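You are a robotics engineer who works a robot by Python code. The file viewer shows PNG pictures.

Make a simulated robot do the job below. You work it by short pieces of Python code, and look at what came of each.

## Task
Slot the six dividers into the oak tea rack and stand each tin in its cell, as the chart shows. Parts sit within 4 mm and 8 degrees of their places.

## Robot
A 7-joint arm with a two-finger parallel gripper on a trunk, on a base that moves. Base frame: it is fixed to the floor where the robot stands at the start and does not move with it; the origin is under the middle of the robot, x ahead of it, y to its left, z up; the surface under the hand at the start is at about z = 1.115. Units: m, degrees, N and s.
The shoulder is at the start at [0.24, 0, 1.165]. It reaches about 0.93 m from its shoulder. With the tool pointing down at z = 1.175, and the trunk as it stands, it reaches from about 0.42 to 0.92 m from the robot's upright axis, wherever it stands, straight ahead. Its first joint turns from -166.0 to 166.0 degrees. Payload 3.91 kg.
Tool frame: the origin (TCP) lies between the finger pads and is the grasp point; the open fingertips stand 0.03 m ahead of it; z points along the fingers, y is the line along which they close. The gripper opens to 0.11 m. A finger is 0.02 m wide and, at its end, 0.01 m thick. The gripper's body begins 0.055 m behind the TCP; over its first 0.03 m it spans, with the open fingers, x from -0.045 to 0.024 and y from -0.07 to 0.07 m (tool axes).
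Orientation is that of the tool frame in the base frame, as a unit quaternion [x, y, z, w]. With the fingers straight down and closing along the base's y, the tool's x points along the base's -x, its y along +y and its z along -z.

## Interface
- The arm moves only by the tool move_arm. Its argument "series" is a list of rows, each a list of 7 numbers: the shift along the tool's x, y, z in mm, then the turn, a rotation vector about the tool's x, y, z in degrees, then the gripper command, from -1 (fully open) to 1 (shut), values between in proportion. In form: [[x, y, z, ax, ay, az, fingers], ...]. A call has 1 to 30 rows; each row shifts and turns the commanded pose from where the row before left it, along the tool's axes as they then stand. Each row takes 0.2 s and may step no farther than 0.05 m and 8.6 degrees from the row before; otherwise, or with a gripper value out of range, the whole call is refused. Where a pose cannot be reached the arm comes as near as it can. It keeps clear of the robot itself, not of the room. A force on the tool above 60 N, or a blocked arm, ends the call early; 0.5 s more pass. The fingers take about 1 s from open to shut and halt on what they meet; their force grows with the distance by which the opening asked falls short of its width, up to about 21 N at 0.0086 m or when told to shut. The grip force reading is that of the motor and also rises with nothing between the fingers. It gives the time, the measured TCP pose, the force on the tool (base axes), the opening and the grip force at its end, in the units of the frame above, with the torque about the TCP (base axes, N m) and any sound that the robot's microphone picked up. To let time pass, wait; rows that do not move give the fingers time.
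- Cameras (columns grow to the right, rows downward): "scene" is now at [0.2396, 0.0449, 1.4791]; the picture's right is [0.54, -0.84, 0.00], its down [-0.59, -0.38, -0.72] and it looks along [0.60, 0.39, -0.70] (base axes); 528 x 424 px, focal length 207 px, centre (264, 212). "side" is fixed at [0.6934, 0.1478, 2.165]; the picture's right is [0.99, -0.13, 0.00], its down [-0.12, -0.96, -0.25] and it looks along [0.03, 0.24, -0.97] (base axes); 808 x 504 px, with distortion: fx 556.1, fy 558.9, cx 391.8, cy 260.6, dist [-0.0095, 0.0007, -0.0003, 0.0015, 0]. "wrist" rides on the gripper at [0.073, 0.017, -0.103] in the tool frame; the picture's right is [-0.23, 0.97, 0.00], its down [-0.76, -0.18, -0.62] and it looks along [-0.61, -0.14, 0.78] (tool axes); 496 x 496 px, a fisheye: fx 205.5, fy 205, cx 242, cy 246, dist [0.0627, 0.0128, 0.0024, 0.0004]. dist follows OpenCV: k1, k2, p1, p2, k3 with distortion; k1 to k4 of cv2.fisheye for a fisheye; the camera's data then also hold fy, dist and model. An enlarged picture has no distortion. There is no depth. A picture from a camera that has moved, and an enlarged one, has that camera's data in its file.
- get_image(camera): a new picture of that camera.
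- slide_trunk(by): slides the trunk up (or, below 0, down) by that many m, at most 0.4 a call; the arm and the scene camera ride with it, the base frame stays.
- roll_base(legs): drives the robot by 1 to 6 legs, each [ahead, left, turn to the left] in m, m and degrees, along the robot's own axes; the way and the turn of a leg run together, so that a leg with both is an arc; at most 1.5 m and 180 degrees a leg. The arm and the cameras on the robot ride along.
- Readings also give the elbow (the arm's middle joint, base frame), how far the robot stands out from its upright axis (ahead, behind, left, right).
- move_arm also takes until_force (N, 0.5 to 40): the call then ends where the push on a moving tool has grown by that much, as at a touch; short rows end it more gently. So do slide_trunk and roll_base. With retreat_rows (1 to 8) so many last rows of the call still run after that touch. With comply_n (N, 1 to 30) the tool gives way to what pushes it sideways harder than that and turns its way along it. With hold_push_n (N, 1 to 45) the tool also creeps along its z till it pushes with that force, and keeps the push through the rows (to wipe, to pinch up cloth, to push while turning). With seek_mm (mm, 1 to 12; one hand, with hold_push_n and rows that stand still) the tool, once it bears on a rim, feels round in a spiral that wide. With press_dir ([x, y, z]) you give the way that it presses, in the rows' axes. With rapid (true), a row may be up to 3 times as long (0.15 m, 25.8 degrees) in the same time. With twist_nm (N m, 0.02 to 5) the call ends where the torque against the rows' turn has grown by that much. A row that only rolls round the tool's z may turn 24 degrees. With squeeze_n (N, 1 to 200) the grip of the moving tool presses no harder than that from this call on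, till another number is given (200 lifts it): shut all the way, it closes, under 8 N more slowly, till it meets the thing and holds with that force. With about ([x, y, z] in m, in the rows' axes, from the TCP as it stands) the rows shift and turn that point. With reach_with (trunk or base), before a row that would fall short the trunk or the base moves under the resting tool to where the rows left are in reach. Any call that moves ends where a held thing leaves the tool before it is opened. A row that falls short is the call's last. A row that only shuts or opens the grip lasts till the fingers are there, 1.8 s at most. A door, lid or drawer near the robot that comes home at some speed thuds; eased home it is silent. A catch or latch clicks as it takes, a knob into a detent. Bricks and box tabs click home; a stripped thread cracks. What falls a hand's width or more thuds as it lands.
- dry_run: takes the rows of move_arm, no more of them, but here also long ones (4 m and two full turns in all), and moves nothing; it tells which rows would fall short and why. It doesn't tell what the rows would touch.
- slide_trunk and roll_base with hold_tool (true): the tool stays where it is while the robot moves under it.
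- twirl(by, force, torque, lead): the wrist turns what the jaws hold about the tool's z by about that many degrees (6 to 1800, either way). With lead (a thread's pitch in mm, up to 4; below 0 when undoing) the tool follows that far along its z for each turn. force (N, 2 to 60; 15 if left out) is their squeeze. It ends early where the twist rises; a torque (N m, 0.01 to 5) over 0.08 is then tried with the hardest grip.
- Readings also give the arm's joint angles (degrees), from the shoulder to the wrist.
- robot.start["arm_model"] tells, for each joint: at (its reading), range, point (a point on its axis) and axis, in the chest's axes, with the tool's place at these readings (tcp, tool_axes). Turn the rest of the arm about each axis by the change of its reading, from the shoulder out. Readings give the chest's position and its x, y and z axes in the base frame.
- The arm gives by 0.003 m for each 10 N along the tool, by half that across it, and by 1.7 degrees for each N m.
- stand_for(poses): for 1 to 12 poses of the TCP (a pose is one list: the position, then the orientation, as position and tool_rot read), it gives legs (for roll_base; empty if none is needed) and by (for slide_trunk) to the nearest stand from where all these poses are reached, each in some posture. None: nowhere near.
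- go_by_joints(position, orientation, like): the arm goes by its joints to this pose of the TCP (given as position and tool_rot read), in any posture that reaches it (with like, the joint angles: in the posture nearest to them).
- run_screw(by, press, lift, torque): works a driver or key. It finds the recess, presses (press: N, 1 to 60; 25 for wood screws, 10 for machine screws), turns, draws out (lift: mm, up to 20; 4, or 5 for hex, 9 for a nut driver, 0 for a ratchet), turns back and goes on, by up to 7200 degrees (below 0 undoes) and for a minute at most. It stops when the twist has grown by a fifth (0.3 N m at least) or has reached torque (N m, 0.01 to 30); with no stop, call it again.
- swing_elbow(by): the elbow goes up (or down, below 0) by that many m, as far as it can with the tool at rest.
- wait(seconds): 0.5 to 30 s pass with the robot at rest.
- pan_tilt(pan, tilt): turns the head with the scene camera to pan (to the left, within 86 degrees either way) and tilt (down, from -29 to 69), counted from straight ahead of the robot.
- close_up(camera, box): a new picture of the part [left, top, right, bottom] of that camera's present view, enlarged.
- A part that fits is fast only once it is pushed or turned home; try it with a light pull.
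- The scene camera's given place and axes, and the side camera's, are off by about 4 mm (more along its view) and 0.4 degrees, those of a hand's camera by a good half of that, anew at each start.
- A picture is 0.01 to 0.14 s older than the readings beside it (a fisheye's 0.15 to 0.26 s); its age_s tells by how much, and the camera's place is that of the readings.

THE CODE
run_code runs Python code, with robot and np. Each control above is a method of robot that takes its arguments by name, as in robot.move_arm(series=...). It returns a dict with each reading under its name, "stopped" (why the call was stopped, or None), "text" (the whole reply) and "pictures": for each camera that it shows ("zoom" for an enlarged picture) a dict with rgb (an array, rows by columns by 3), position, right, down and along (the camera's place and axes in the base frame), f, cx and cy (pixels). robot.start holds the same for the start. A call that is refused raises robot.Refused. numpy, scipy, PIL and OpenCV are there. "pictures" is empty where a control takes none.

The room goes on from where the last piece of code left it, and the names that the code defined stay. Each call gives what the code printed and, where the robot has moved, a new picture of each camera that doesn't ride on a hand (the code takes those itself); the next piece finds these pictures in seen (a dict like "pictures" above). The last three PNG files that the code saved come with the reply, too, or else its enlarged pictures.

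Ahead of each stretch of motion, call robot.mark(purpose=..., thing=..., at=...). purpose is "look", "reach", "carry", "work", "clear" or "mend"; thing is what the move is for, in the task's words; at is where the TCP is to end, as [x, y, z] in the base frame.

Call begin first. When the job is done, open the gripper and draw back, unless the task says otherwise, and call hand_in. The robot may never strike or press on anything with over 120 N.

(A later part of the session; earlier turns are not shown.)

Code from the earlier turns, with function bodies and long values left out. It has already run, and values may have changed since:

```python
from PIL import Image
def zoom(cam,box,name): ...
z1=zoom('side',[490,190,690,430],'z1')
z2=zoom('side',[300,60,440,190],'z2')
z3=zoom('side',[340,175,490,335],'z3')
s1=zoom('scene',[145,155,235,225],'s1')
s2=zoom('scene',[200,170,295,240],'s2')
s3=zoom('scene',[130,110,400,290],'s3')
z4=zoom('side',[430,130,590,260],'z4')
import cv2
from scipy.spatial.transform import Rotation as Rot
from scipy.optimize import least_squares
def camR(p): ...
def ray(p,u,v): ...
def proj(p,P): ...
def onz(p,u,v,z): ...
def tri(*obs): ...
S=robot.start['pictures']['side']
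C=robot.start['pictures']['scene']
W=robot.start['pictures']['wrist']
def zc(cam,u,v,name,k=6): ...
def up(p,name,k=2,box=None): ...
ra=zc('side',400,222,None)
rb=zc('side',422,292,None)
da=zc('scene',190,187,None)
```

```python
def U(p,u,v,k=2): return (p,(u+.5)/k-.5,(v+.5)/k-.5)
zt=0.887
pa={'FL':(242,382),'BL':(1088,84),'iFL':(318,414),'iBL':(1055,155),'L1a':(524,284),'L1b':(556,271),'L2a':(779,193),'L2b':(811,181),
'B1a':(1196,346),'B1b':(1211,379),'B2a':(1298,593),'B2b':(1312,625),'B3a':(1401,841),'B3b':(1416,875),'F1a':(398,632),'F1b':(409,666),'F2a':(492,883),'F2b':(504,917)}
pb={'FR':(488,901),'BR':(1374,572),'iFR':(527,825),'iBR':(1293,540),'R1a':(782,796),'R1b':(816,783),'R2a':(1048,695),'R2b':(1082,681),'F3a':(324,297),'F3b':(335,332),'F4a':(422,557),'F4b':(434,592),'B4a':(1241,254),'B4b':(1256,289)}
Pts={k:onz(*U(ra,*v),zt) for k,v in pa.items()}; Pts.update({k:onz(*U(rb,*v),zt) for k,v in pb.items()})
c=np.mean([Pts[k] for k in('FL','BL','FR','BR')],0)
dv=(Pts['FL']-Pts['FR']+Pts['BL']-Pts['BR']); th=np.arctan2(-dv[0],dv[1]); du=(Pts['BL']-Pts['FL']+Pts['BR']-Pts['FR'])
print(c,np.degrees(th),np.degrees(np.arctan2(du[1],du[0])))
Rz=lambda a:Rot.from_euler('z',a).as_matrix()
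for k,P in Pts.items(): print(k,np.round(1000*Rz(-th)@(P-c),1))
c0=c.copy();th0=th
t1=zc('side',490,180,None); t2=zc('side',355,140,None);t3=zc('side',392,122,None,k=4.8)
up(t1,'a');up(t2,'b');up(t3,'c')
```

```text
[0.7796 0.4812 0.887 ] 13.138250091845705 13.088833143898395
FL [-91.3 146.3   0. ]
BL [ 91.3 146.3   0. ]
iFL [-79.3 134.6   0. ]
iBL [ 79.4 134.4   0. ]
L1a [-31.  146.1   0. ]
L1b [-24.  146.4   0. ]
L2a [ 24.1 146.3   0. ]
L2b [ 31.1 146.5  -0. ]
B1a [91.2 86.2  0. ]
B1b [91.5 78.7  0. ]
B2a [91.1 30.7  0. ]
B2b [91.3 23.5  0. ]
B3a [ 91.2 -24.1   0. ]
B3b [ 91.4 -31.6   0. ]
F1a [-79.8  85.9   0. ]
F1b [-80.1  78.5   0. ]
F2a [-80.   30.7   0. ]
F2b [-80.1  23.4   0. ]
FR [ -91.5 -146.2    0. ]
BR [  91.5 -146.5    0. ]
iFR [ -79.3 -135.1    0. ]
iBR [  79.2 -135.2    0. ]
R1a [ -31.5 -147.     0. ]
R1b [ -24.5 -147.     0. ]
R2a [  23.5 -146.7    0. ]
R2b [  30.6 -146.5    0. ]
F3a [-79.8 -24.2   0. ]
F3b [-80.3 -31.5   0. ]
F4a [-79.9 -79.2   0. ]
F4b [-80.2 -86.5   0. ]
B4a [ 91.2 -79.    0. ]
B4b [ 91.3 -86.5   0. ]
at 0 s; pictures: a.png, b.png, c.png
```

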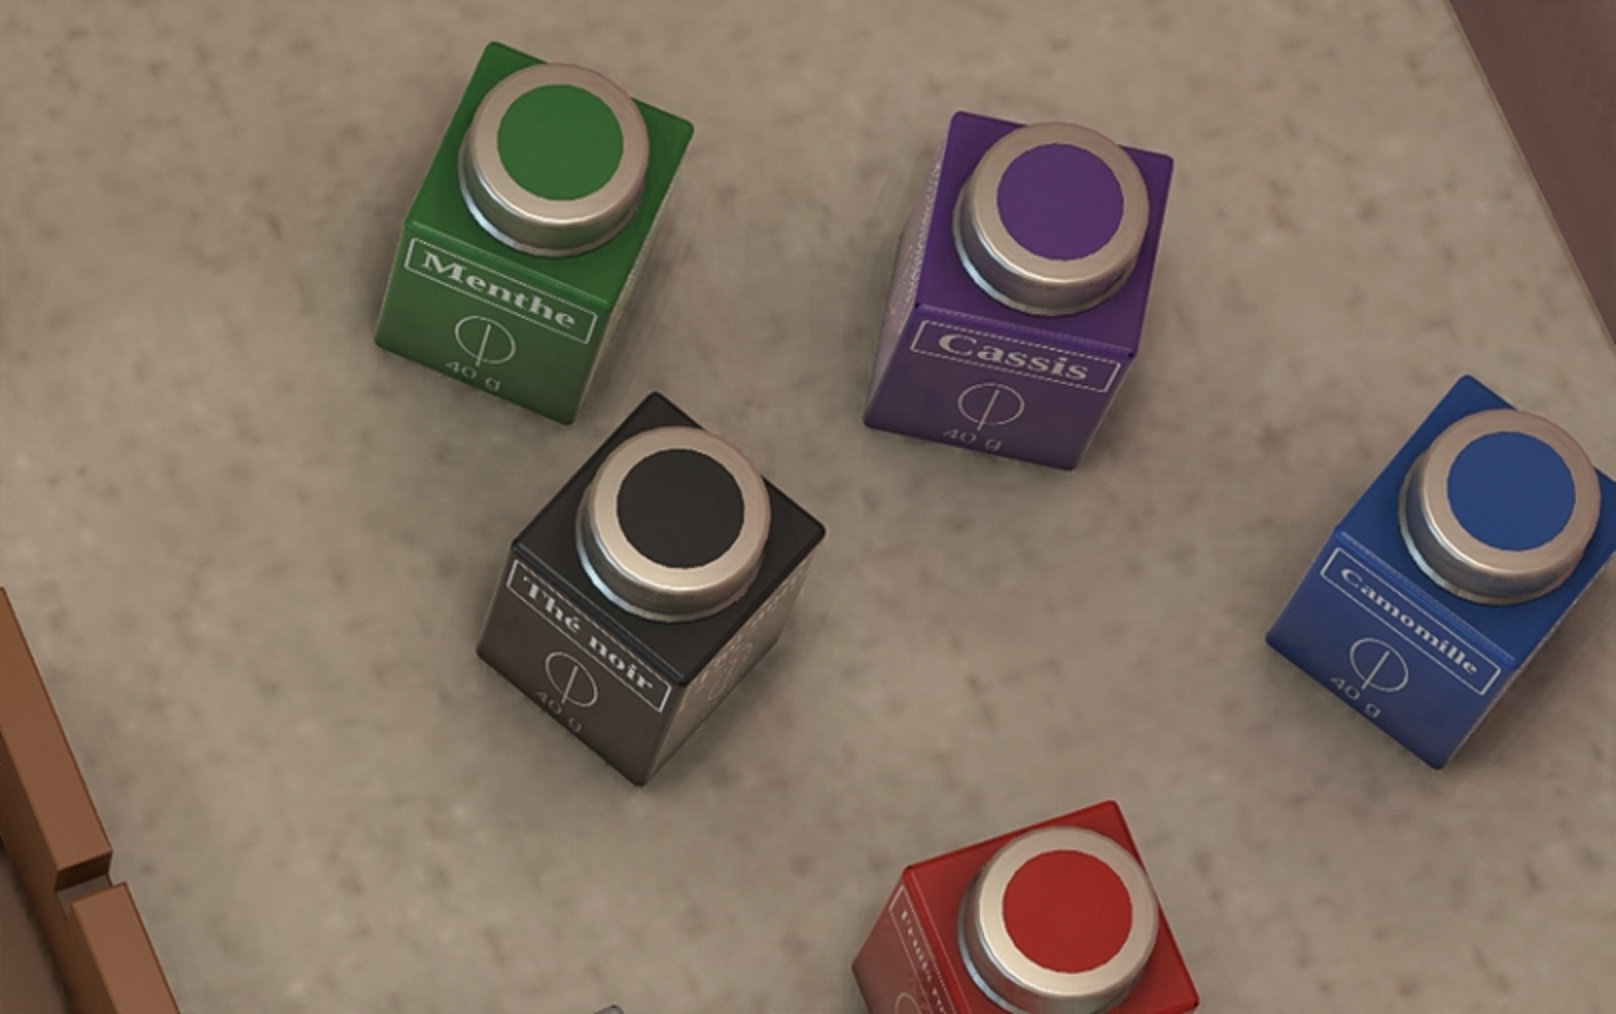

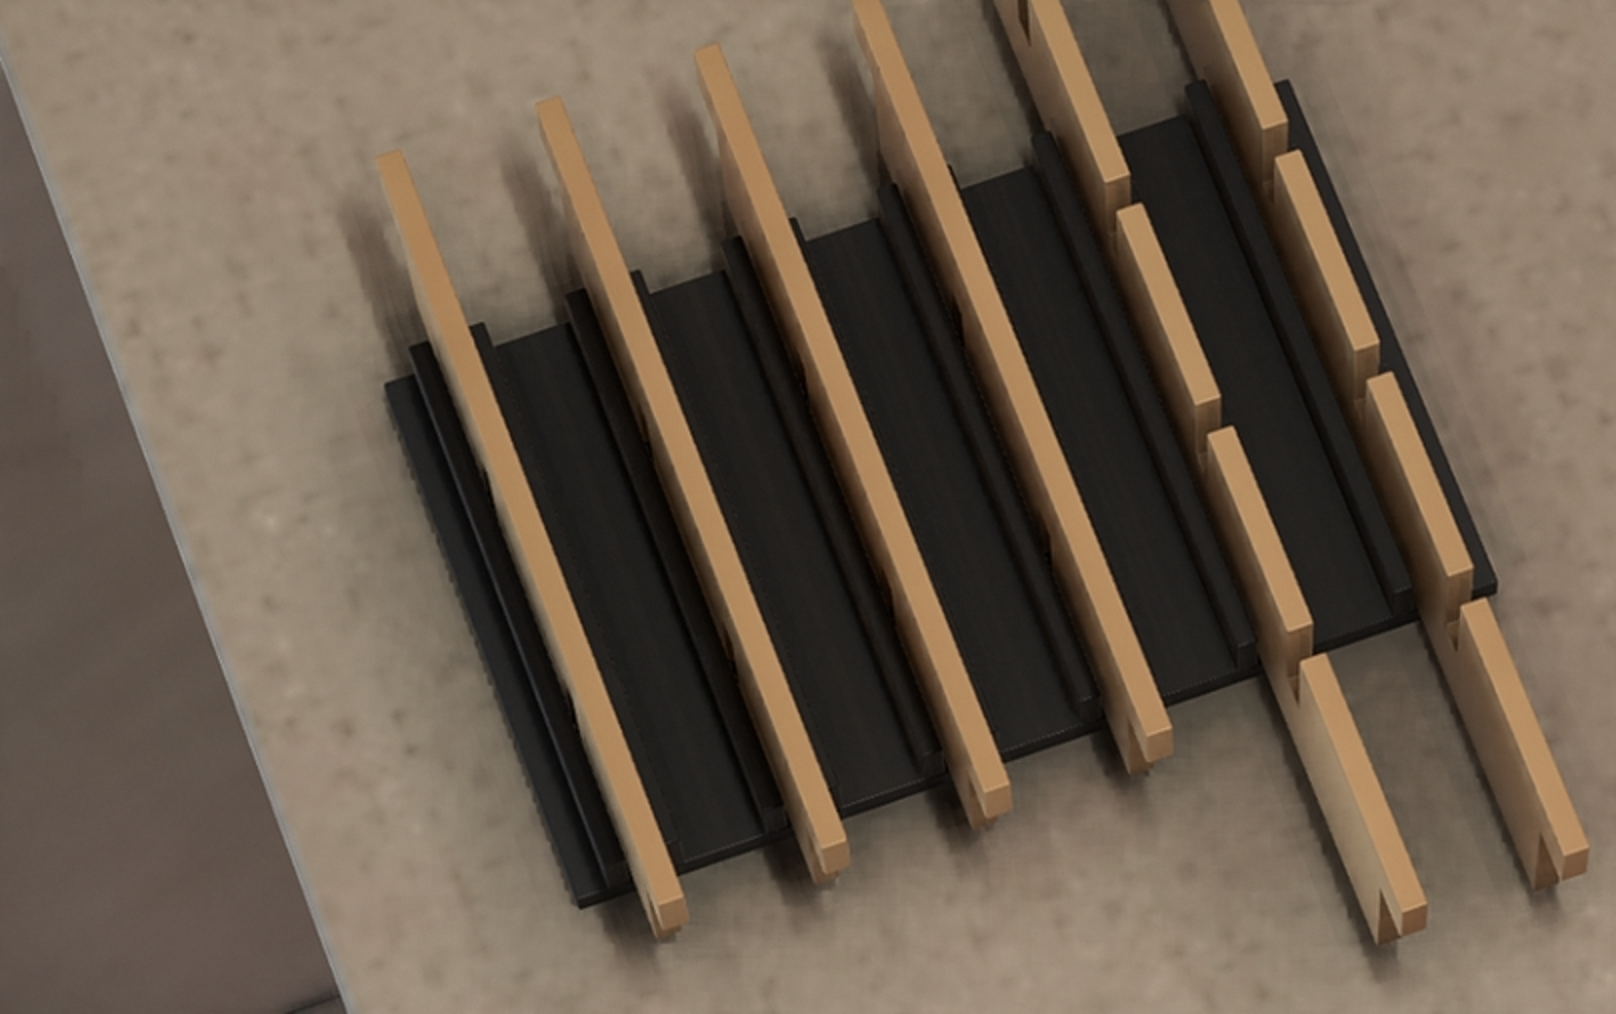

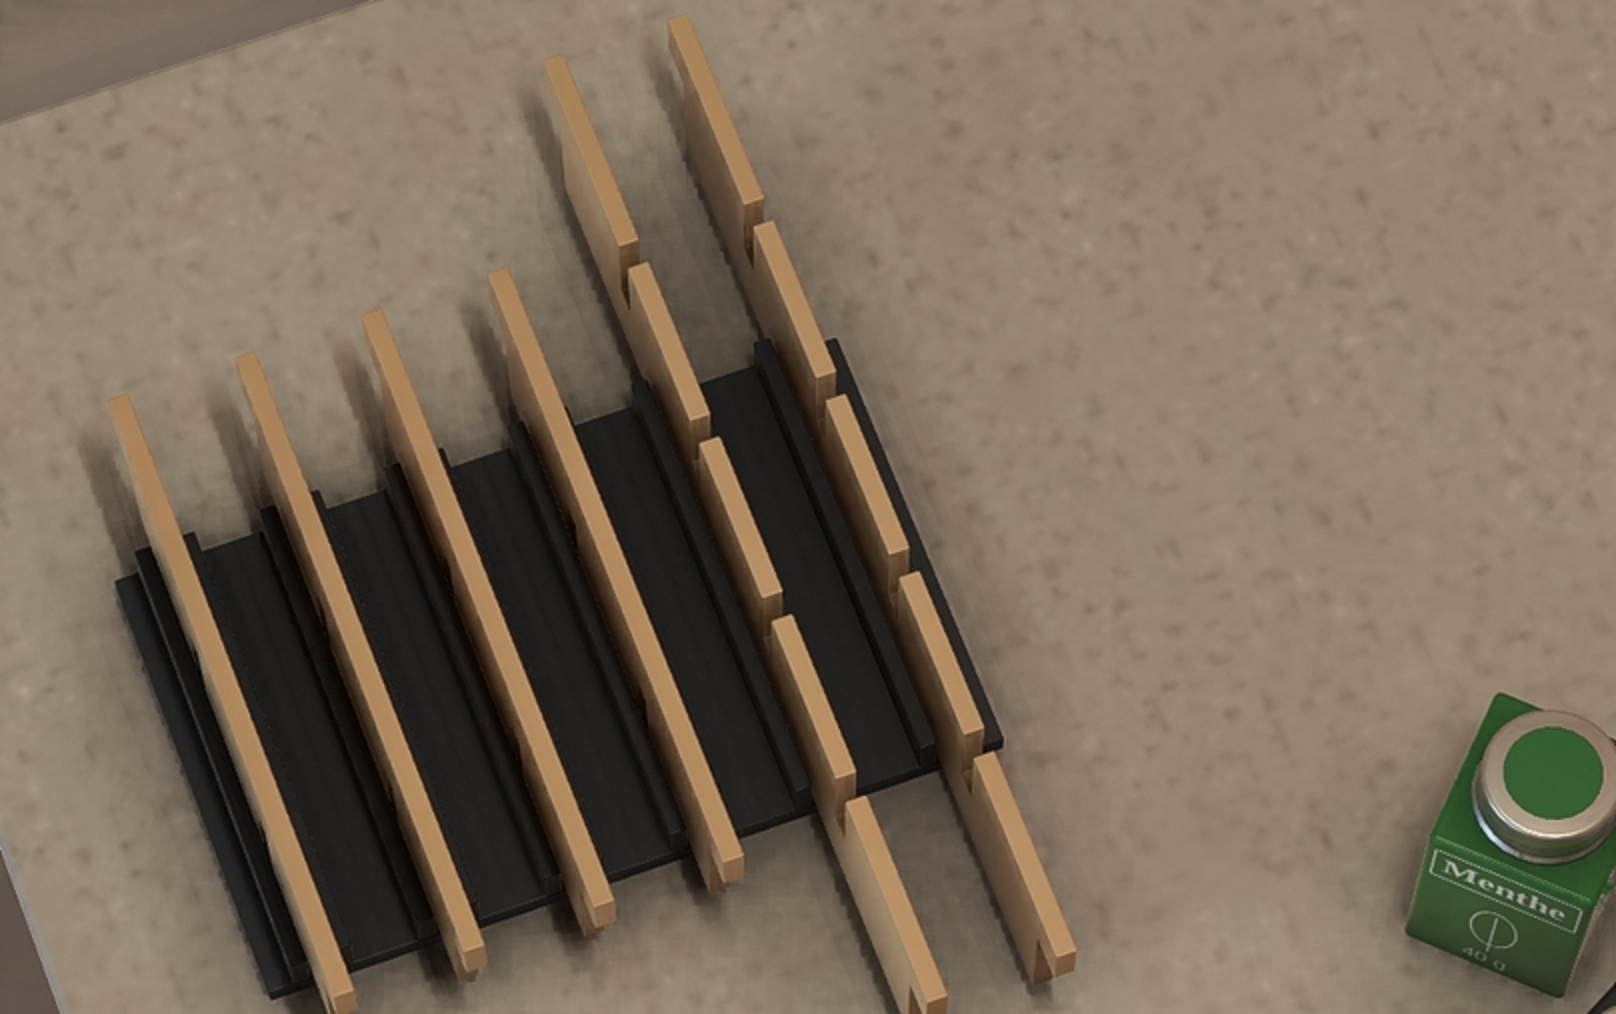

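```python
def RF(P): return np.round(1000*Rz(-th0)@(P-c0),1)
for n,a,b,c_,d in [('S1',(375,157),(401,149),(657,904),(683,896)),('S2',(535,103),(561,95),(821,848),(847,840)),('S3',(694,50),(719,42),(984,792),(1010,783))]:
    print(n,[RF(onz(*U(t2,*q),0.885)) for q in (a,b,c_,d)])
print('S4',[RF(onz(*U(t3,*q),0.885)) for q in [(488,274),(508,267)]],[RF(onz(*U(t2,*q),0.885)) for q in [(1144,736),(1170,728)]])
print('L1',[RF(onz(*U(t3,*q),0.885)) for q in [(544,61),(564,54)]],[RF(onz(*U(t2,*q),0.885)) for q in [(1401,910),(1427,902)]])
print('L2',[RF(onz(*U(t3,*q),0.885)) for q in [(668,20),(688,14)]],[RF(onz(*U(t2,*q),0.885)) for q in [(1563,854),(1589,846)]])
print('L1 notch',[RF(onz(*U(t2,*q),0.885)) for q in [(1106,182),(1116,210),(1197,404),(1207,434),(1289,631),(1300,661)]])
# divider heights from the scene picture, on the front face plane of S1
def onplane(p,u,v,P0,n):
    o,d=ray(p,u,v); return o+d*((P0-o)@n)/(d@n)
eu=Rz(th0)[:,0];ev=Rz(th0)[:,1]
P0=tri(U(t2,657,904),U(da,779,833,3)); print(P0)
for q in [(185,683),(203,716),(238,725),(779,833),(787,874),(755,868),(780,953),(402,796),(420,799),(580,843),(599,847),(298,813),(712,925)]:
    print(q,RF(onplane(*U(da,*q,3),P0[0],eu)))
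# tin
P1=tri(U(t1,412,217),U(da,1461,203,3)); print('tin',P1,tri(U(t1,607,305),U(da,1510,276,3)))
for z in (0.895,):
    q=[onz(*U(t1,*q),z) for q in [(491,40),(695,123),(610,306),(408,218)]]
    print([np.linalg.norm(q[i]-q[i-1]) for i in range(4)])
print(np.linalg.norm(onz(*U(t1,468,142),.91)-onz(*U(t1,650,142),.91)))
```

```text
S1 [array([-82.4, 432. ,  -2. ]), array([-76.7, 431.9,  -2. ]), array([-82.6, 250.7,  -2. ]), array([-77. , 250.5,  -2. ])]
S2 [array([-46.6, 432.2,  -2. ]), array([-40.8, 432. ,  -2. ]), array([-46.9, 250.6,  -2. ]), array([-41.3, 250.4,  -2. ])]
S3 [array([-10.9, 432.2,  -2. ]), array([ -5.3, 432.1,  -2. ]), array([-11.2, 250.6,  -2. ]), array([ -5.5, 250.6,  -2. ])]
S4 [array([ 24.7, 431.7,  -2. ]), array([ 30.4, 431.8,  -2. ])] [array([ 24. , 250.7,  -2. ]), array([ 29.7, 250.5,  -2. ])]
L1 [array([ 60.4, 486.8,  -2. ]), array([ 66.2, 486.9,  -2. ])] [array([ 60.1, 196. ,  -2. ]), array([ 65.7, 195.8,  -2. ])]
L2 [array([ 96. , 486.8,  -2. ]), array([101.7, 486.6,  -2. ])] [array([ 95.7, 195.9,  -2. ]), array([101.3, 195.6,  -2. ])]
L1 notch [array([ 60.4, 372.4,  -2. ]), array([ 60.1, 365.5,  -2. ]), array([ 60.5, 317.4,  -2. ]), array([ 60.1, 310.2,  -2. ]), array([ 60.4, 262.3,  -2. ]), array([ 60.2, 255.2,  -2. ])]
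(array([0.6444, 0.7034, 0.8863]), [np.float64(3.1), np.float64(3.1)])
(185, 683) [-81.2 422.   -1. ]
(203, 716) [-81.2 420.9 -11.5]
(238, 725) [-81.2 409.9 -11.5]
(779, 833) [-81.2 243.1  -0.1]
(787, 874) [-81.2 244.9 -13.9]
(755, 868) [-81.2 254.4 -14.8]
(780, 953) [-81.2 255.7 -43.7]
(402, 796) [-81.2 363.  -22.1]
(420, 799) [-81.2 357.2 -21.5]
(580, 843) [-81.2 308.7 -22.3]
(599, 847) [-81.2 302.9 -21.9]
(298, 813) [-81.2 402.5 -39. ]
(712, 925) [-81.2 274.8 -39.9]
tin (array([0.9219, 0.7042, 0.9201]), [np.float64(4.8), np.float64(4.8)]) (array([0.962 , 0.7115, 0.8708]), [np.float64(16.6), np.float64(16.6)])
[np.float64(0.04381604300900769), np.float64(0.045394654294363616), np.float64(0.044864705401390585), np.float64(0.04513148594261645)]
0.03698589680943524
at 0 s; pictures: none, as the robot has not moved
```

```python
tins0={'green1':(469,151),'purple':(510,156),'black1':(480,180),'blue1':(548,179),'red':(512,215),'grey':(471,232),'blue2':(426,353),'pink':(459,343),'brown':(495,334),'teal':(454,383),'yellow':(525,381),'green2':(497,398),'black2':(428,412),'white':(462,453),'orange':(521,439)}
for k,q in tins0.items(): print(k,RF(onz(S,*q,0.91)))
print('chart bottom',RF(onz(z1,219,131,.835)),RF(onz(z1,330,492,.835)))
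X,e=tri((z1,418,26),(s3,319,61));print('chart top',RF(X),X,e)
X,e=tri((z1,581,466),(s3,500,95));print('chart top',RF(X),X,e)
AM=robot.start['arm_model']
def fk(q):
    T=np.eye(4);pts=[]
    for i in range(7):
        p=np.array(AM['point'][i]);a=np.array(AM['axis'][i]);a=a/np.linalg.norm(a)
        pts.append(T[:3,:3]@p+T[:3,3])
        R=Rot.from_rotvec(a*np.radians(q[i]-AM['at'][i])).as_matrix()
        M=np.eye(4);M[:3,:3]=R;M[:3,3]=p-R@p;T=T@M
    return T[:3,:3]@np.array(AM['tcp'])+T[:3,3],T[:3,:3]@np.array(AM['tool_axes']).T,pts
for q in ([0]*7,[0,90,0,0,0,0,0],[0,45,0,90,0,45,0],[0,90,0,147,0,0,0]):
    p,R,pts=fk(q);print(q,p,R[:,2],R[:,0]);print(np.array(pts))
```

```text
green1 [225.6 185.7  23. ]
purple [314.4 138.3  23. ]
black1 [221.6 106.3  23. ]
blue1 [376.5  51.1  23. ]
red [258.5  -2.2  23. ]
grey [151.1  -6.9  23. ]
blue2 [ -50.8 -231.7   23. ]
pink [  26.7 -237.    23. ]
brown [ 110.2 -246.8   23. ]
teal [ -16.7 -314.1   23. ]
yellow [ 131.7 -365.1   23. ]
green2 [  59.5 -376.8   23. ]
black2 [ -93.  -351.3   23. ]
white [ -55.7 -455.5   23. ]
orange [  74.2 -473.7   23. ]
chart bottom [223.7 -64.8 -52. ] [ 175.8 -479.9  -52. ]
chart top [371.  -88.  206.5] [1.1609 0.4798 1.0935] [np.float64(5.6), np.float64(5.6)]
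chart top [ 328.  -503.1  202.8] [1.2134 0.0659 1.0898] [np.float64(0.8), np.float64(0.8)]
[0, 0, 0, 0, 0, 0, 0] [ 0.1001  0.0001 -0.9251] [-0.0001 -0.0001 -1.    ] [-1.      0.0003  0.0001]
[[ 0.1     0.      0.1   ]
 [ 0.1     0.      0.    ]
 [ 0.1    -0.     -0.108 ]
 [ 0.1353  0.     -0.36  ]
 [ 0.1001  0.     -0.4753]
 [ 0.1001  0.     -0.7201]
 [ 0.1001  0.     -0.7901]]
[0, 90, 0, 0, 0, 0, 0] [1.0251 0.     0.0001] [ 1.     -0.0001 -0.0001] [-0.0001  0.0002 -1.    ]
[[ 0.1     0.      0.1   ]
 [ 0.1     0.      0.    ]
 [ 0.208  -0.     -0.    ]
 [ 0.46    0.      0.0353]
 [ 0.5753 -0.      0.0001]
 [ 0.8201 -0.      0.0001]
 [ 0.8901 -0.      0.0001]]
[0, 45, 0, 90, 0, 45, 0] [0.659 0.    0.205] [ 0.0001 -0.0002  1.    ] [ 1.      0.0001 -0.0001]
[[ 0.1     0.      0.1   ]
 [ 0.1     0.      0.    ]
 [ 0.1764 -0.     -0.0764]
 [ 0.3795  0.     -0.2296]
 [ 0.4859 -0.     -0.173 ]
 [ 0.659  -0.      0.    ]
 [ 0.659  -0.      0.07  ]]
[0, 90, 0, 147, 0, 0, 0] [0.0054 0.0001 0.3726] [-0.8386 -0.      0.5447] [0.5447 0.0002 0.8386]
[[ 0.1     0.      0.1   ]
 [ 0.1     0.      0.    ]
 [ 0.208  -0.     -0.    ]
 [ 0.46    0.      0.0353]
 [ 0.3826 -0.      0.1276]
 [ 0.1773 -0.      0.2609]
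 [ 0.1186 -0.      0.299 ]]
at 0 s; pictures: none, as the robot has not moved
```

```python
def W_(u,v,z): # rack frame (m) -> base
    P=c0+Rz(th0)@np.array([u,v,0.]);P[2]=z;return P
def Rtool(psi): # psi: base azimuth of tool +x, degrees; fingers down
    a=np.radians(psi);x=np.array([np.cos(a),np.sin(a),0]);z=np.array([0,0,-1.]);return np.c_[x,np.cross(z,x),z]
def quat(R): return Rot.from_matrix(R).as_quat()
def G(w): return float(np.clip(1-2*w/0.11,-1,1))
def ik(p,R,q0,ez=None):
    lo=[r[0] for r in AM['range']];hi=[r[1] for r in AM['range']]
    def f(q):
        P,Rq,pts=fk(q)
        return np.r_[1000*(P-p),200*Rot.from_matrix(Rq.T@R).as_rotvec(),0.01*(q-np.array(q0))*np.array([0.2,1,1,0.2,.2,1,0])]
    s=least_squares(f,q0,bounds=(lo,hi));return s.x,np.abs(s.fun[:6]).max(),fk(s.x)[2][3]
q0=[-17,105,90,110,-100,-95,0]
us=-0.61
for n,u,v,z,psi in [('L2',.099,.341,.895,90),('S1',-.08,.341,.895,90),('rack',-.0275,0,.895,90),('rack hi',-.0275,0,.96,90),('rack0',0,.0825,.895,0),('rack0',0,-.0825,.96,0),('front',-.055,0,.93,90),('front hi',-.055,0,1.01,90),('orange',.074,-.474,.93,90),('black2',-.093,-.351,.93,90),('red',.258,0,.93,90),('purple',.314,.138,.93,90)]:
    q,e,el=ik(np.array([u-us-0.14,v,z-1.1646]),Rtool(psi),q0);print(n,np.round(q),round(e,1),el+[us+.14,0,1.1646])
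poses=[list(W_(u,v,z))+list(quat(Rtool(psi+13.1))) for u,v,z,psi in [(.099,.341,.895,90),(-.08,.341,.895,90),(-.055,0,.93,90),(-.055,0,1.01,90),(.074,-.474,.93,90),(.377,.051,.93,90),(.377,.051,1.0,90),(.314,.138,.93,90),(0,.0825,.895,0)]]
r=robot.stand_for(poses=poses);print(r['text'])
wf0=zc('wrist',160,250,None,k=4);wf1=zc('wrist',345,225,None,k=4)
up(wf0,'a');up(wf1,'b')
sc0=zc('scene',247,205,None);up(sc0,'c',3)
print({k:v for k,v in wf0.items() if k!='rgb'})
```

```text
L2 [-78.  87.  96.  84. -88. -83.  84.] 0.0 [-0.2603  0.344   1.1427]
S1 [-106.   88.   99.  114.  -85.  -83.   82.] 0.0 [-0.4384  0.3548  1.1477]
rack [-67.  89. 101. 134. -81. -83.  22.] 0.0 [-0.1955  0.3165  1.1498]
rack hi [-67.  95.  92. 135. -92. -85.  23.] 0.0 [-0.1988  0.3174  1.1931]
rack0 [-76.  89. 100. 127. -83. -83. 128.] 0.0 [-0.2488  0.3405  1.1491]
rack0 [-51.  95.  92. 128. -92. -85. 104.] 0.0 [-0.1183  0.2584  1.1921]
front [-69.  92.  97. 139. -86. -84.  20.] 0.0 [-0.2103  0.3245  1.1738]
front hi [ -70.   99.   84.  139. -101.  -87.   21.] 0.0 [-0.2184  0.3226  1.2264]
orange [ 15.  90.  94.  63. -92. -86.  11.] 0.0 [-0.032  -0.129   1.1592]
black2 [ -5.  91.  95. 115. -89. -85. -19.] 0.0 [-0.0083 -0.001   1.1696]
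red [-35.  90.  94.  71. -91. -86.  55.] 0.0 [-0.0555  0.1788  1.1611]
purple [-32.  89.  93.  42. -92. -87.  81.] 0.0 [-0.0465  0.1617  1.1543]
legs: [[0.375, 0.375, 0.0]]
by: -0.3
{'position': array([ 0.4881, -0.2467,  1.2868]), 'right': array([ 0.2258,  0.9741, -0.0011]), 'down': array([ 0.7625, -0.176 ,  0.6227]), 'along': array([ 0.6064, -0.1415, -0.7825]), 'f': 673.7, 'cx': 561.5, 'cy': 231.5, 'age_s': 0.188}
at 0 s; pictures: scene, side, a.png, b.png, c.png
```

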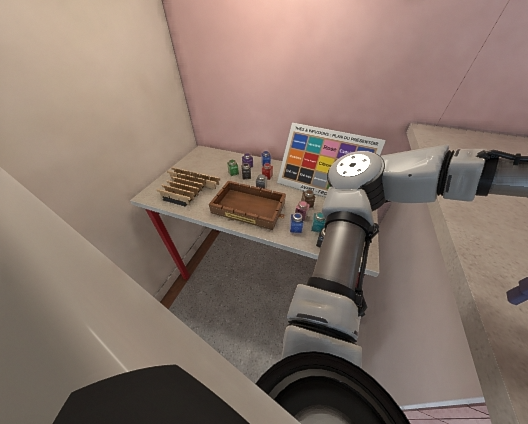

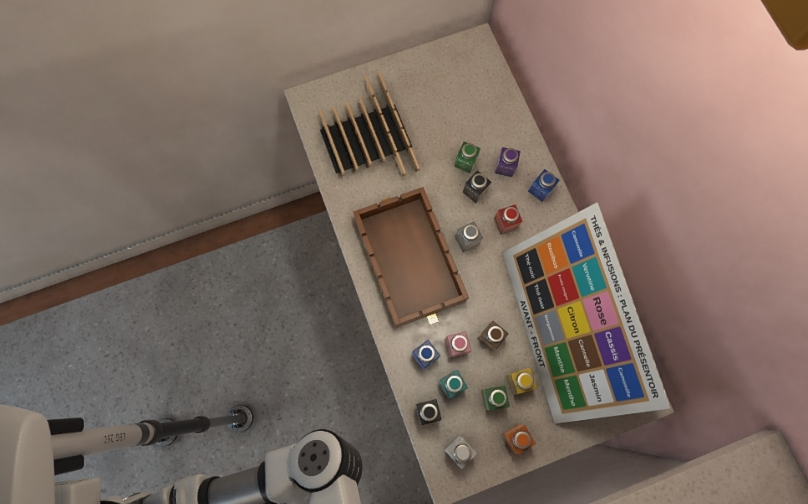

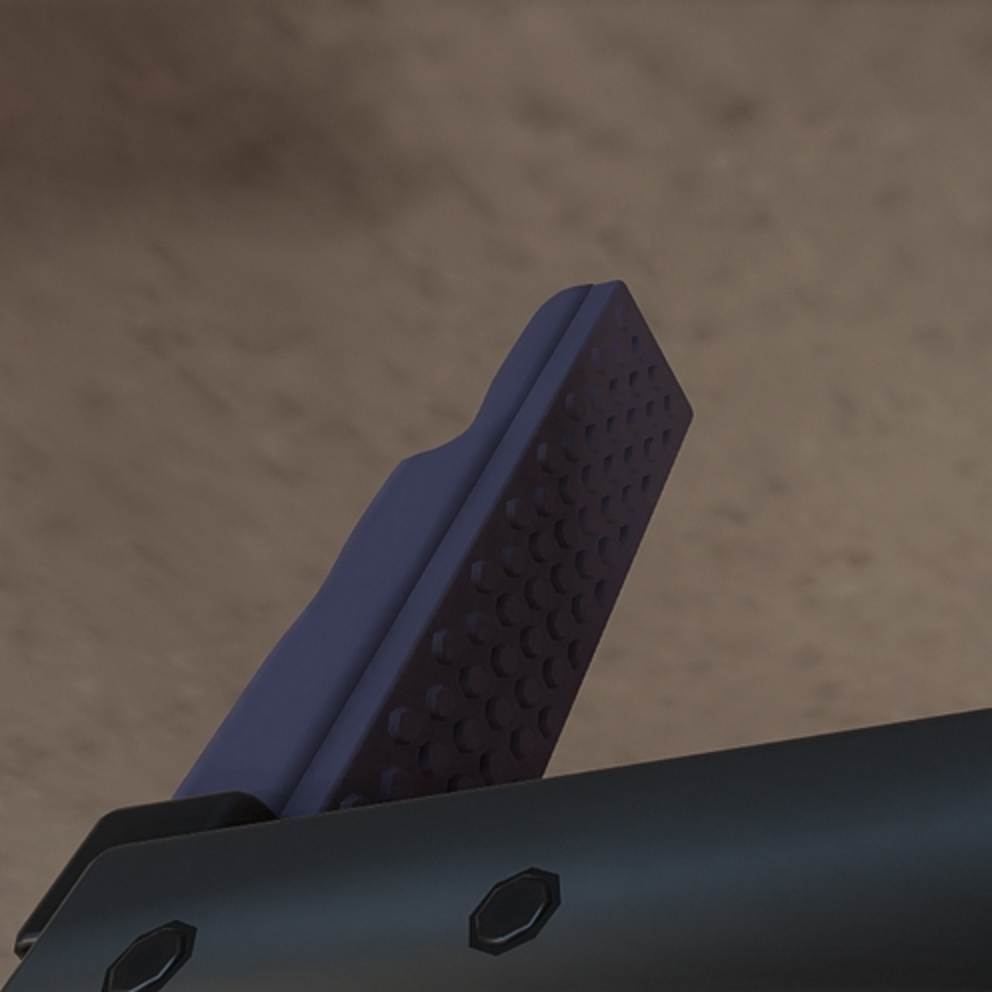

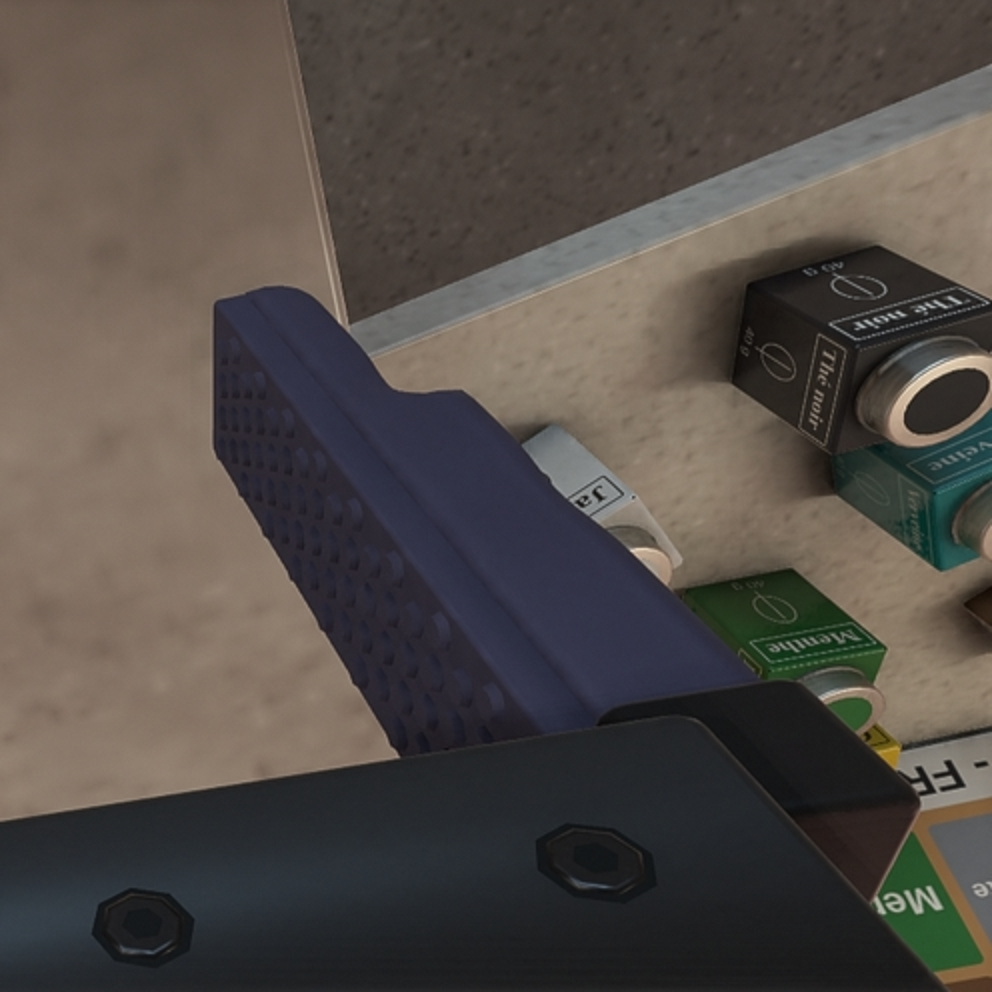

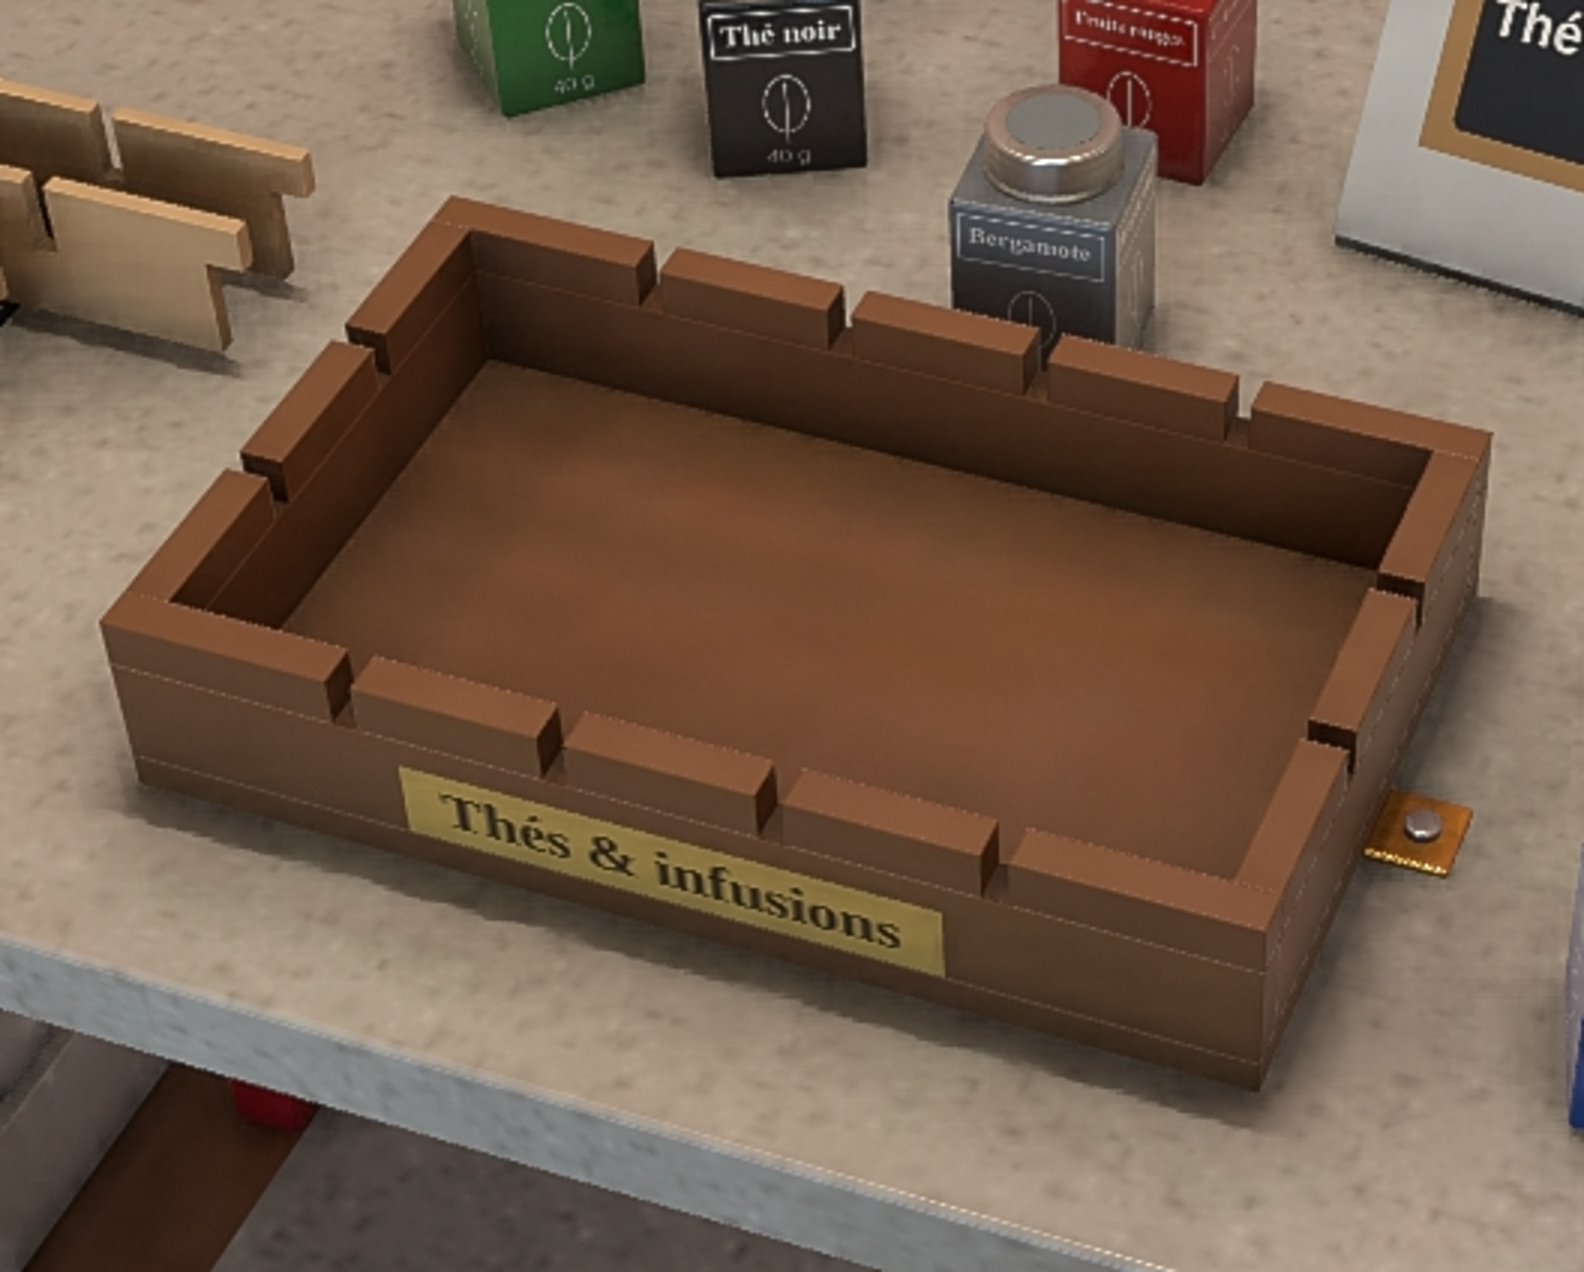

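```python
side_tins={k:zc('side',q[0]-2,q[1]+2,None) for k,q in tins0.items()}
side_div=[zc('side',365,105,None),zc('side',372,145,None)]
side_rack=[ra,rb,zc('side',410,257,None)]
start=dict(robot.start)
tgt=W_(-0.61,0,0); turn=np.degrees(th0)-0.1
d=Rz(-np.radians(turn/2+0.1))@(tgt-np.array([-0.001,0.0001,0]))/np.sinc(np.radians(turn/2)/np.pi)
print(d,turn)
robot.mark(purpose='reach',thing='long divider',at=[float(x) for x in W_(0.063,0.341,0.895)])
r=robot.roll_base(legs=[[float(d[0]),float(d[1]),float(turn)]]);print(r['text'])
last=r
```

```text
[0.2253 0.3194 0.    ] 13.038250091845706
clock: 2.9
position: [0.7948, 0.2166, 1.184]
tool_rot: [-0.115, 0.993, -0.001, 0.0]
wrist_force: [0.4, 0.9, -0.3]
ft_torque: [-0.03, -0.03, 0.0]
opening: 0.1101
finger_force: 0.0
joint angles: [-16.9, 101.7, 63.5, 109.5, -111.1, -110.1, -99.1]
elbow: [0.738, 0.5463, 1.2569]
trunk travel left (down, up): [-0.68, 0.002]
robot x, y, heading: [0.1892, 0.3442, 13.1]
stands out: [0.654, 0.34, 0.34, 0.34]
chest position: [0.324, 0.3766, 1.1654]
chest axes: [[0.9737, 0.228, -0.0002], [-0.228, 0.9737, -0.0009], [0.0, 0.0009, 1.0]]
head pan, tilt: [32.8, 44.3]
at 3 s; pictures: scene, side, 038_zoom.png, 039_zoom.png, 040_zoom.png
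```

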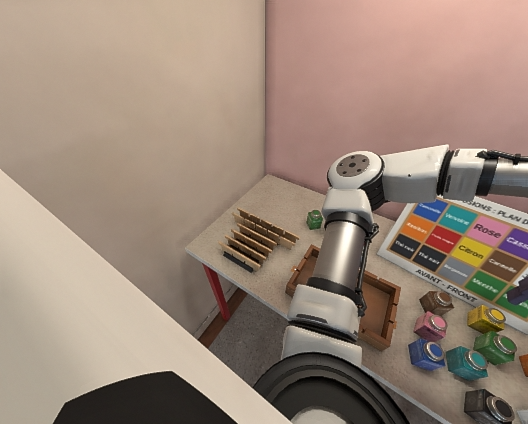

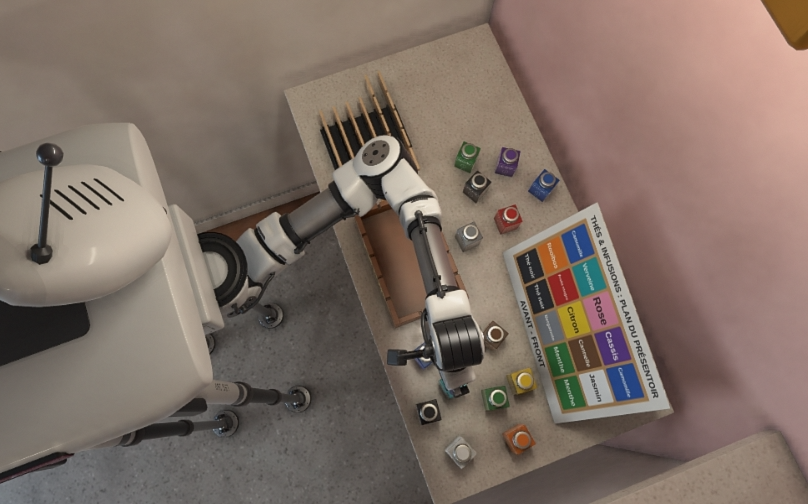

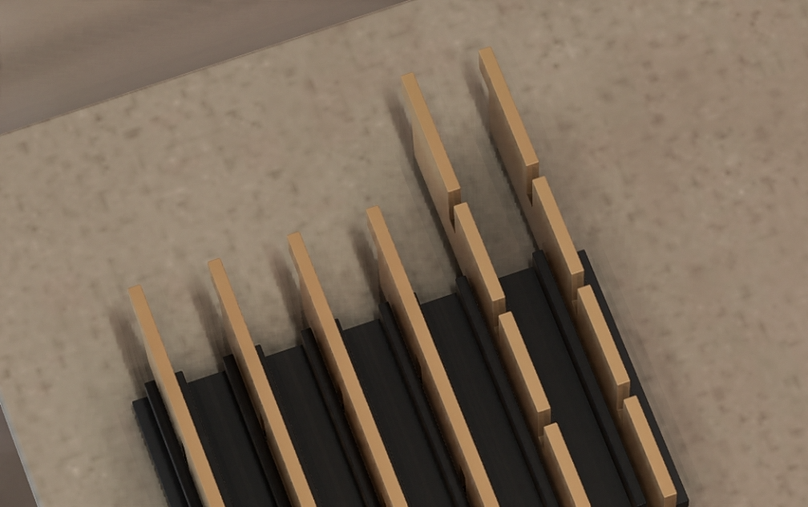

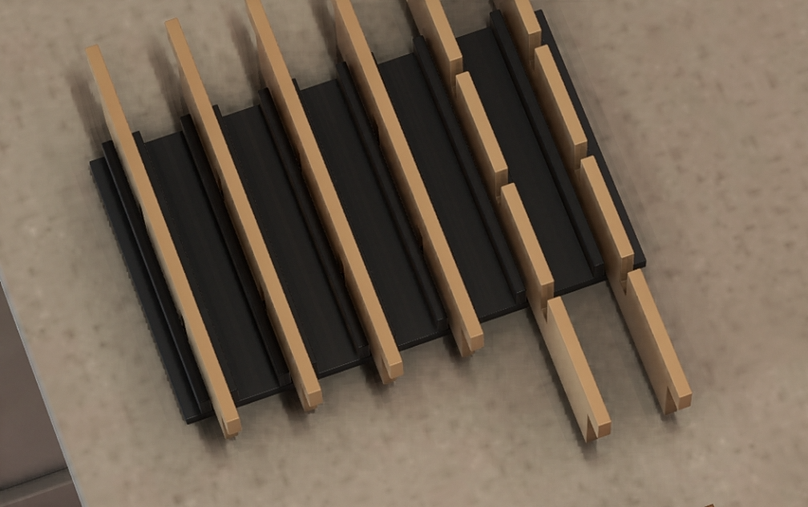

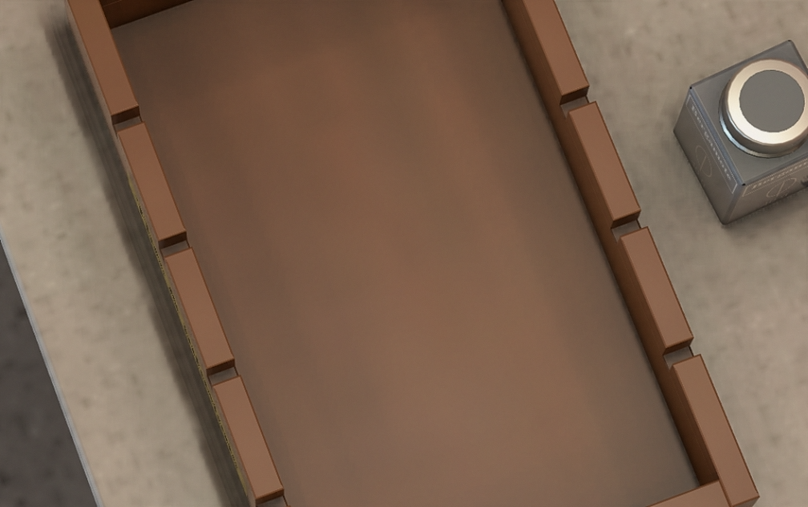

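```python
def toolR(r): return Rot.from_quat(r['tool_rot']).as_matrix()
Rt=toolR(start);pt=np.array(start['position'])
print('cam in tool',Rt.T@(W['position']-pt)); print(camR(W)@Rt)
for p,s,obs in [(wf0,-1,[(621,281),(694,414)]),(wf1,1,[(214,302),(214,452)])]:
    X=np.array([[.01,s*.055,.03],[-.01,s*.055,.03]])@Rt.T+pt
    print(proj(p,X)*2+.5,obs)
    p2=dict(p);p2['position']=pt+Rt@np.array([.073,.017,-.103]);print(proj(p2,X)*2+.5)
w=robot.get_image(camera='wrist');print(w.keys());w1=w['pictures']['wrist'];up(w1,'a')
Rt=toolR(last);pt=np.array(last['position'])
print('cam in tool',Rt.T@(w1['position']-pt)); print(camR(w1)@Rt)
print(w['text'])
print(proj(w1,[c0]))
```

```text
cam in tool [ 0.0756  0.0183 -0.1025]
[[-0.2277  0.9736  0.0011]
 [-0.7621 -0.1775 -0.6227]
 [-0.6061 -0.1427  0.7825]]
[[631.0081 292.4439]
 [703.9463 428.6631]] [(621, 281), (694, 414)]
[[632.2859 268.968 ]
 [705.7241 408.025 ]]
[[200.1787 318.7102]
 [200.9269 468.7173]] [(214, 302), (214, 452)]
[[210.1381 293.4127]
 [210.0826 446.8292]]
dict_keys(['stopped', 'text', 'taken', 'pictures'])
cam in tool [ 0.0739  0.0183 -0.1045]
[[-0.2275  0.9738 -0.0001]
 [-0.7623 -0.1782 -0.6222]
 [-0.6059 -0.1415  0.7828]]
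taken
[[370.646  148.0533]]
at 3 s; pictures: a.png
```

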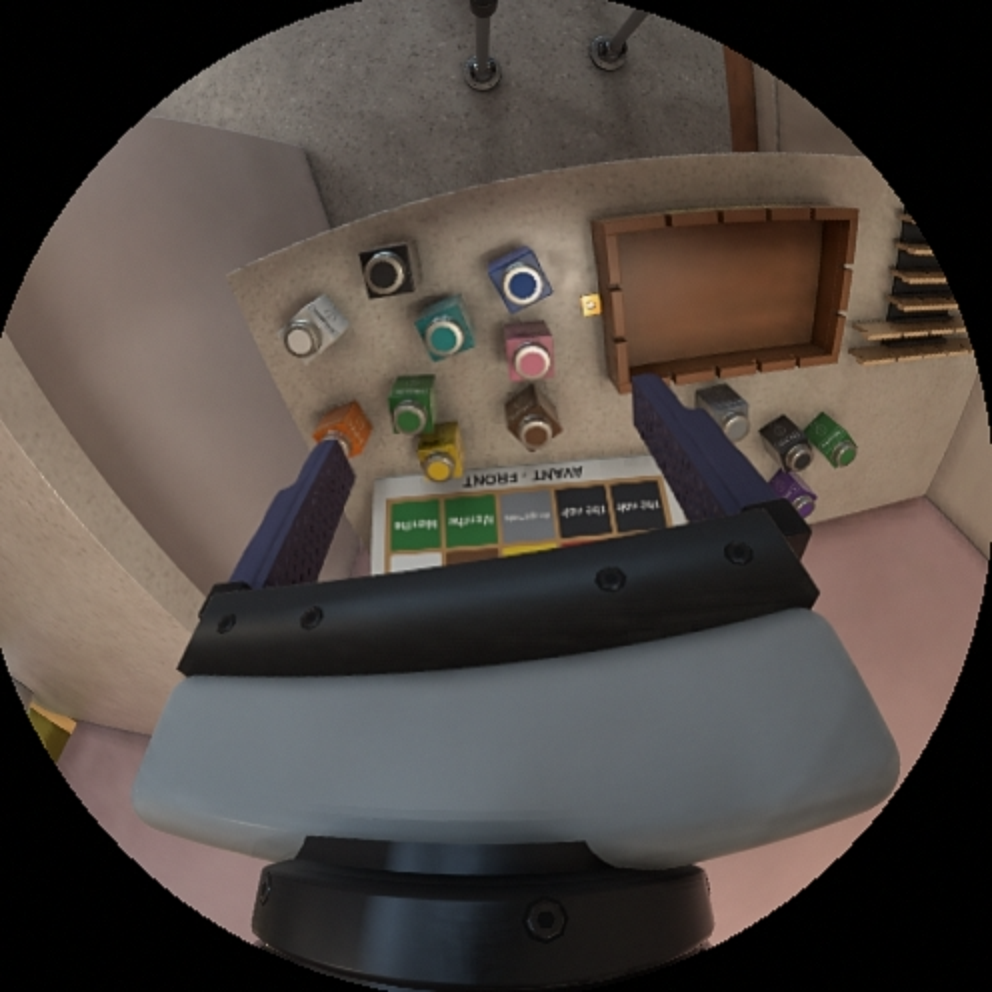

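```python
C1=seen['scene']
for a,b,r in [(C,W,start),(C1,w1,last)]:
    print('wrist in scene',camR(a)@(b['position']-a['position']),Rot.from_matrix(camR(a)@camR(b).T).as_rotvec(degrees=True))
    print('tcp in scene',camR(a)@(np.array(r['position'])-a['position']))
    print('chest in scene',camR(a)@(np.array(r['chest position'])-a['position']))
    print(a['position'],a['right'],a['along'])
for i in range(3):
    q=robot.get_image(camera='wrist')['pictures']['wrist'];print(q['position'],q['right'],q['along'],q['age_s'])
print(Rot.from_matrix(camR(C1).T@camR(C)).as_rotvec(degrees=True),Rot.from_matrix(camR(w1).T@camR(W)).as_rotvec(degrees=True))
```

```text
wrist in scene [0.3798 0.1023 0.1705] [ -40.0404   -8.855  -140.5489]
tcp in scene [0.436  0.1381 0.2805]
chest in scene [-0.0168  0.3006  0.1422]
[0.2396 0.0449 1.4791] [ 0.5424 -0.8401  0.    ] [ 0.6012  0.3882 -0.6985]
wrist in scene [0.3786 0.1    0.1705] [ -40.0675   -8.861  -140.48  ]
tcp in scene [0.4341 0.1384 0.2808]
chest in scene [-0.0158  0.2995  0.1422]
[0.41   0.4432 1.479 ] [ 0.7197 -0.6943  0.0006] [ 0.4968  0.5143 -0.699 ]
[0.7187 0.2177 1.2885] [-0.0011  1.     -0.0019] [ 0.6224 -0.0008 -0.7827] 0.176
[0.7187 0.2177 1.2885] [-0.0011  1.     -0.0019] [ 0.6224 -0.0008 -0.7827] 0.176
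[0.7187 0.2177 1.2885] [-0.0011  1.     -0.0019] [ 0.6224 -0.0008 -0.7827] 0.176
[-0.0547  0.0121 13.178 ] [-0.0407  0.0244 13.1128]
at 3 s; pictures: none, as the robot has not moved
```

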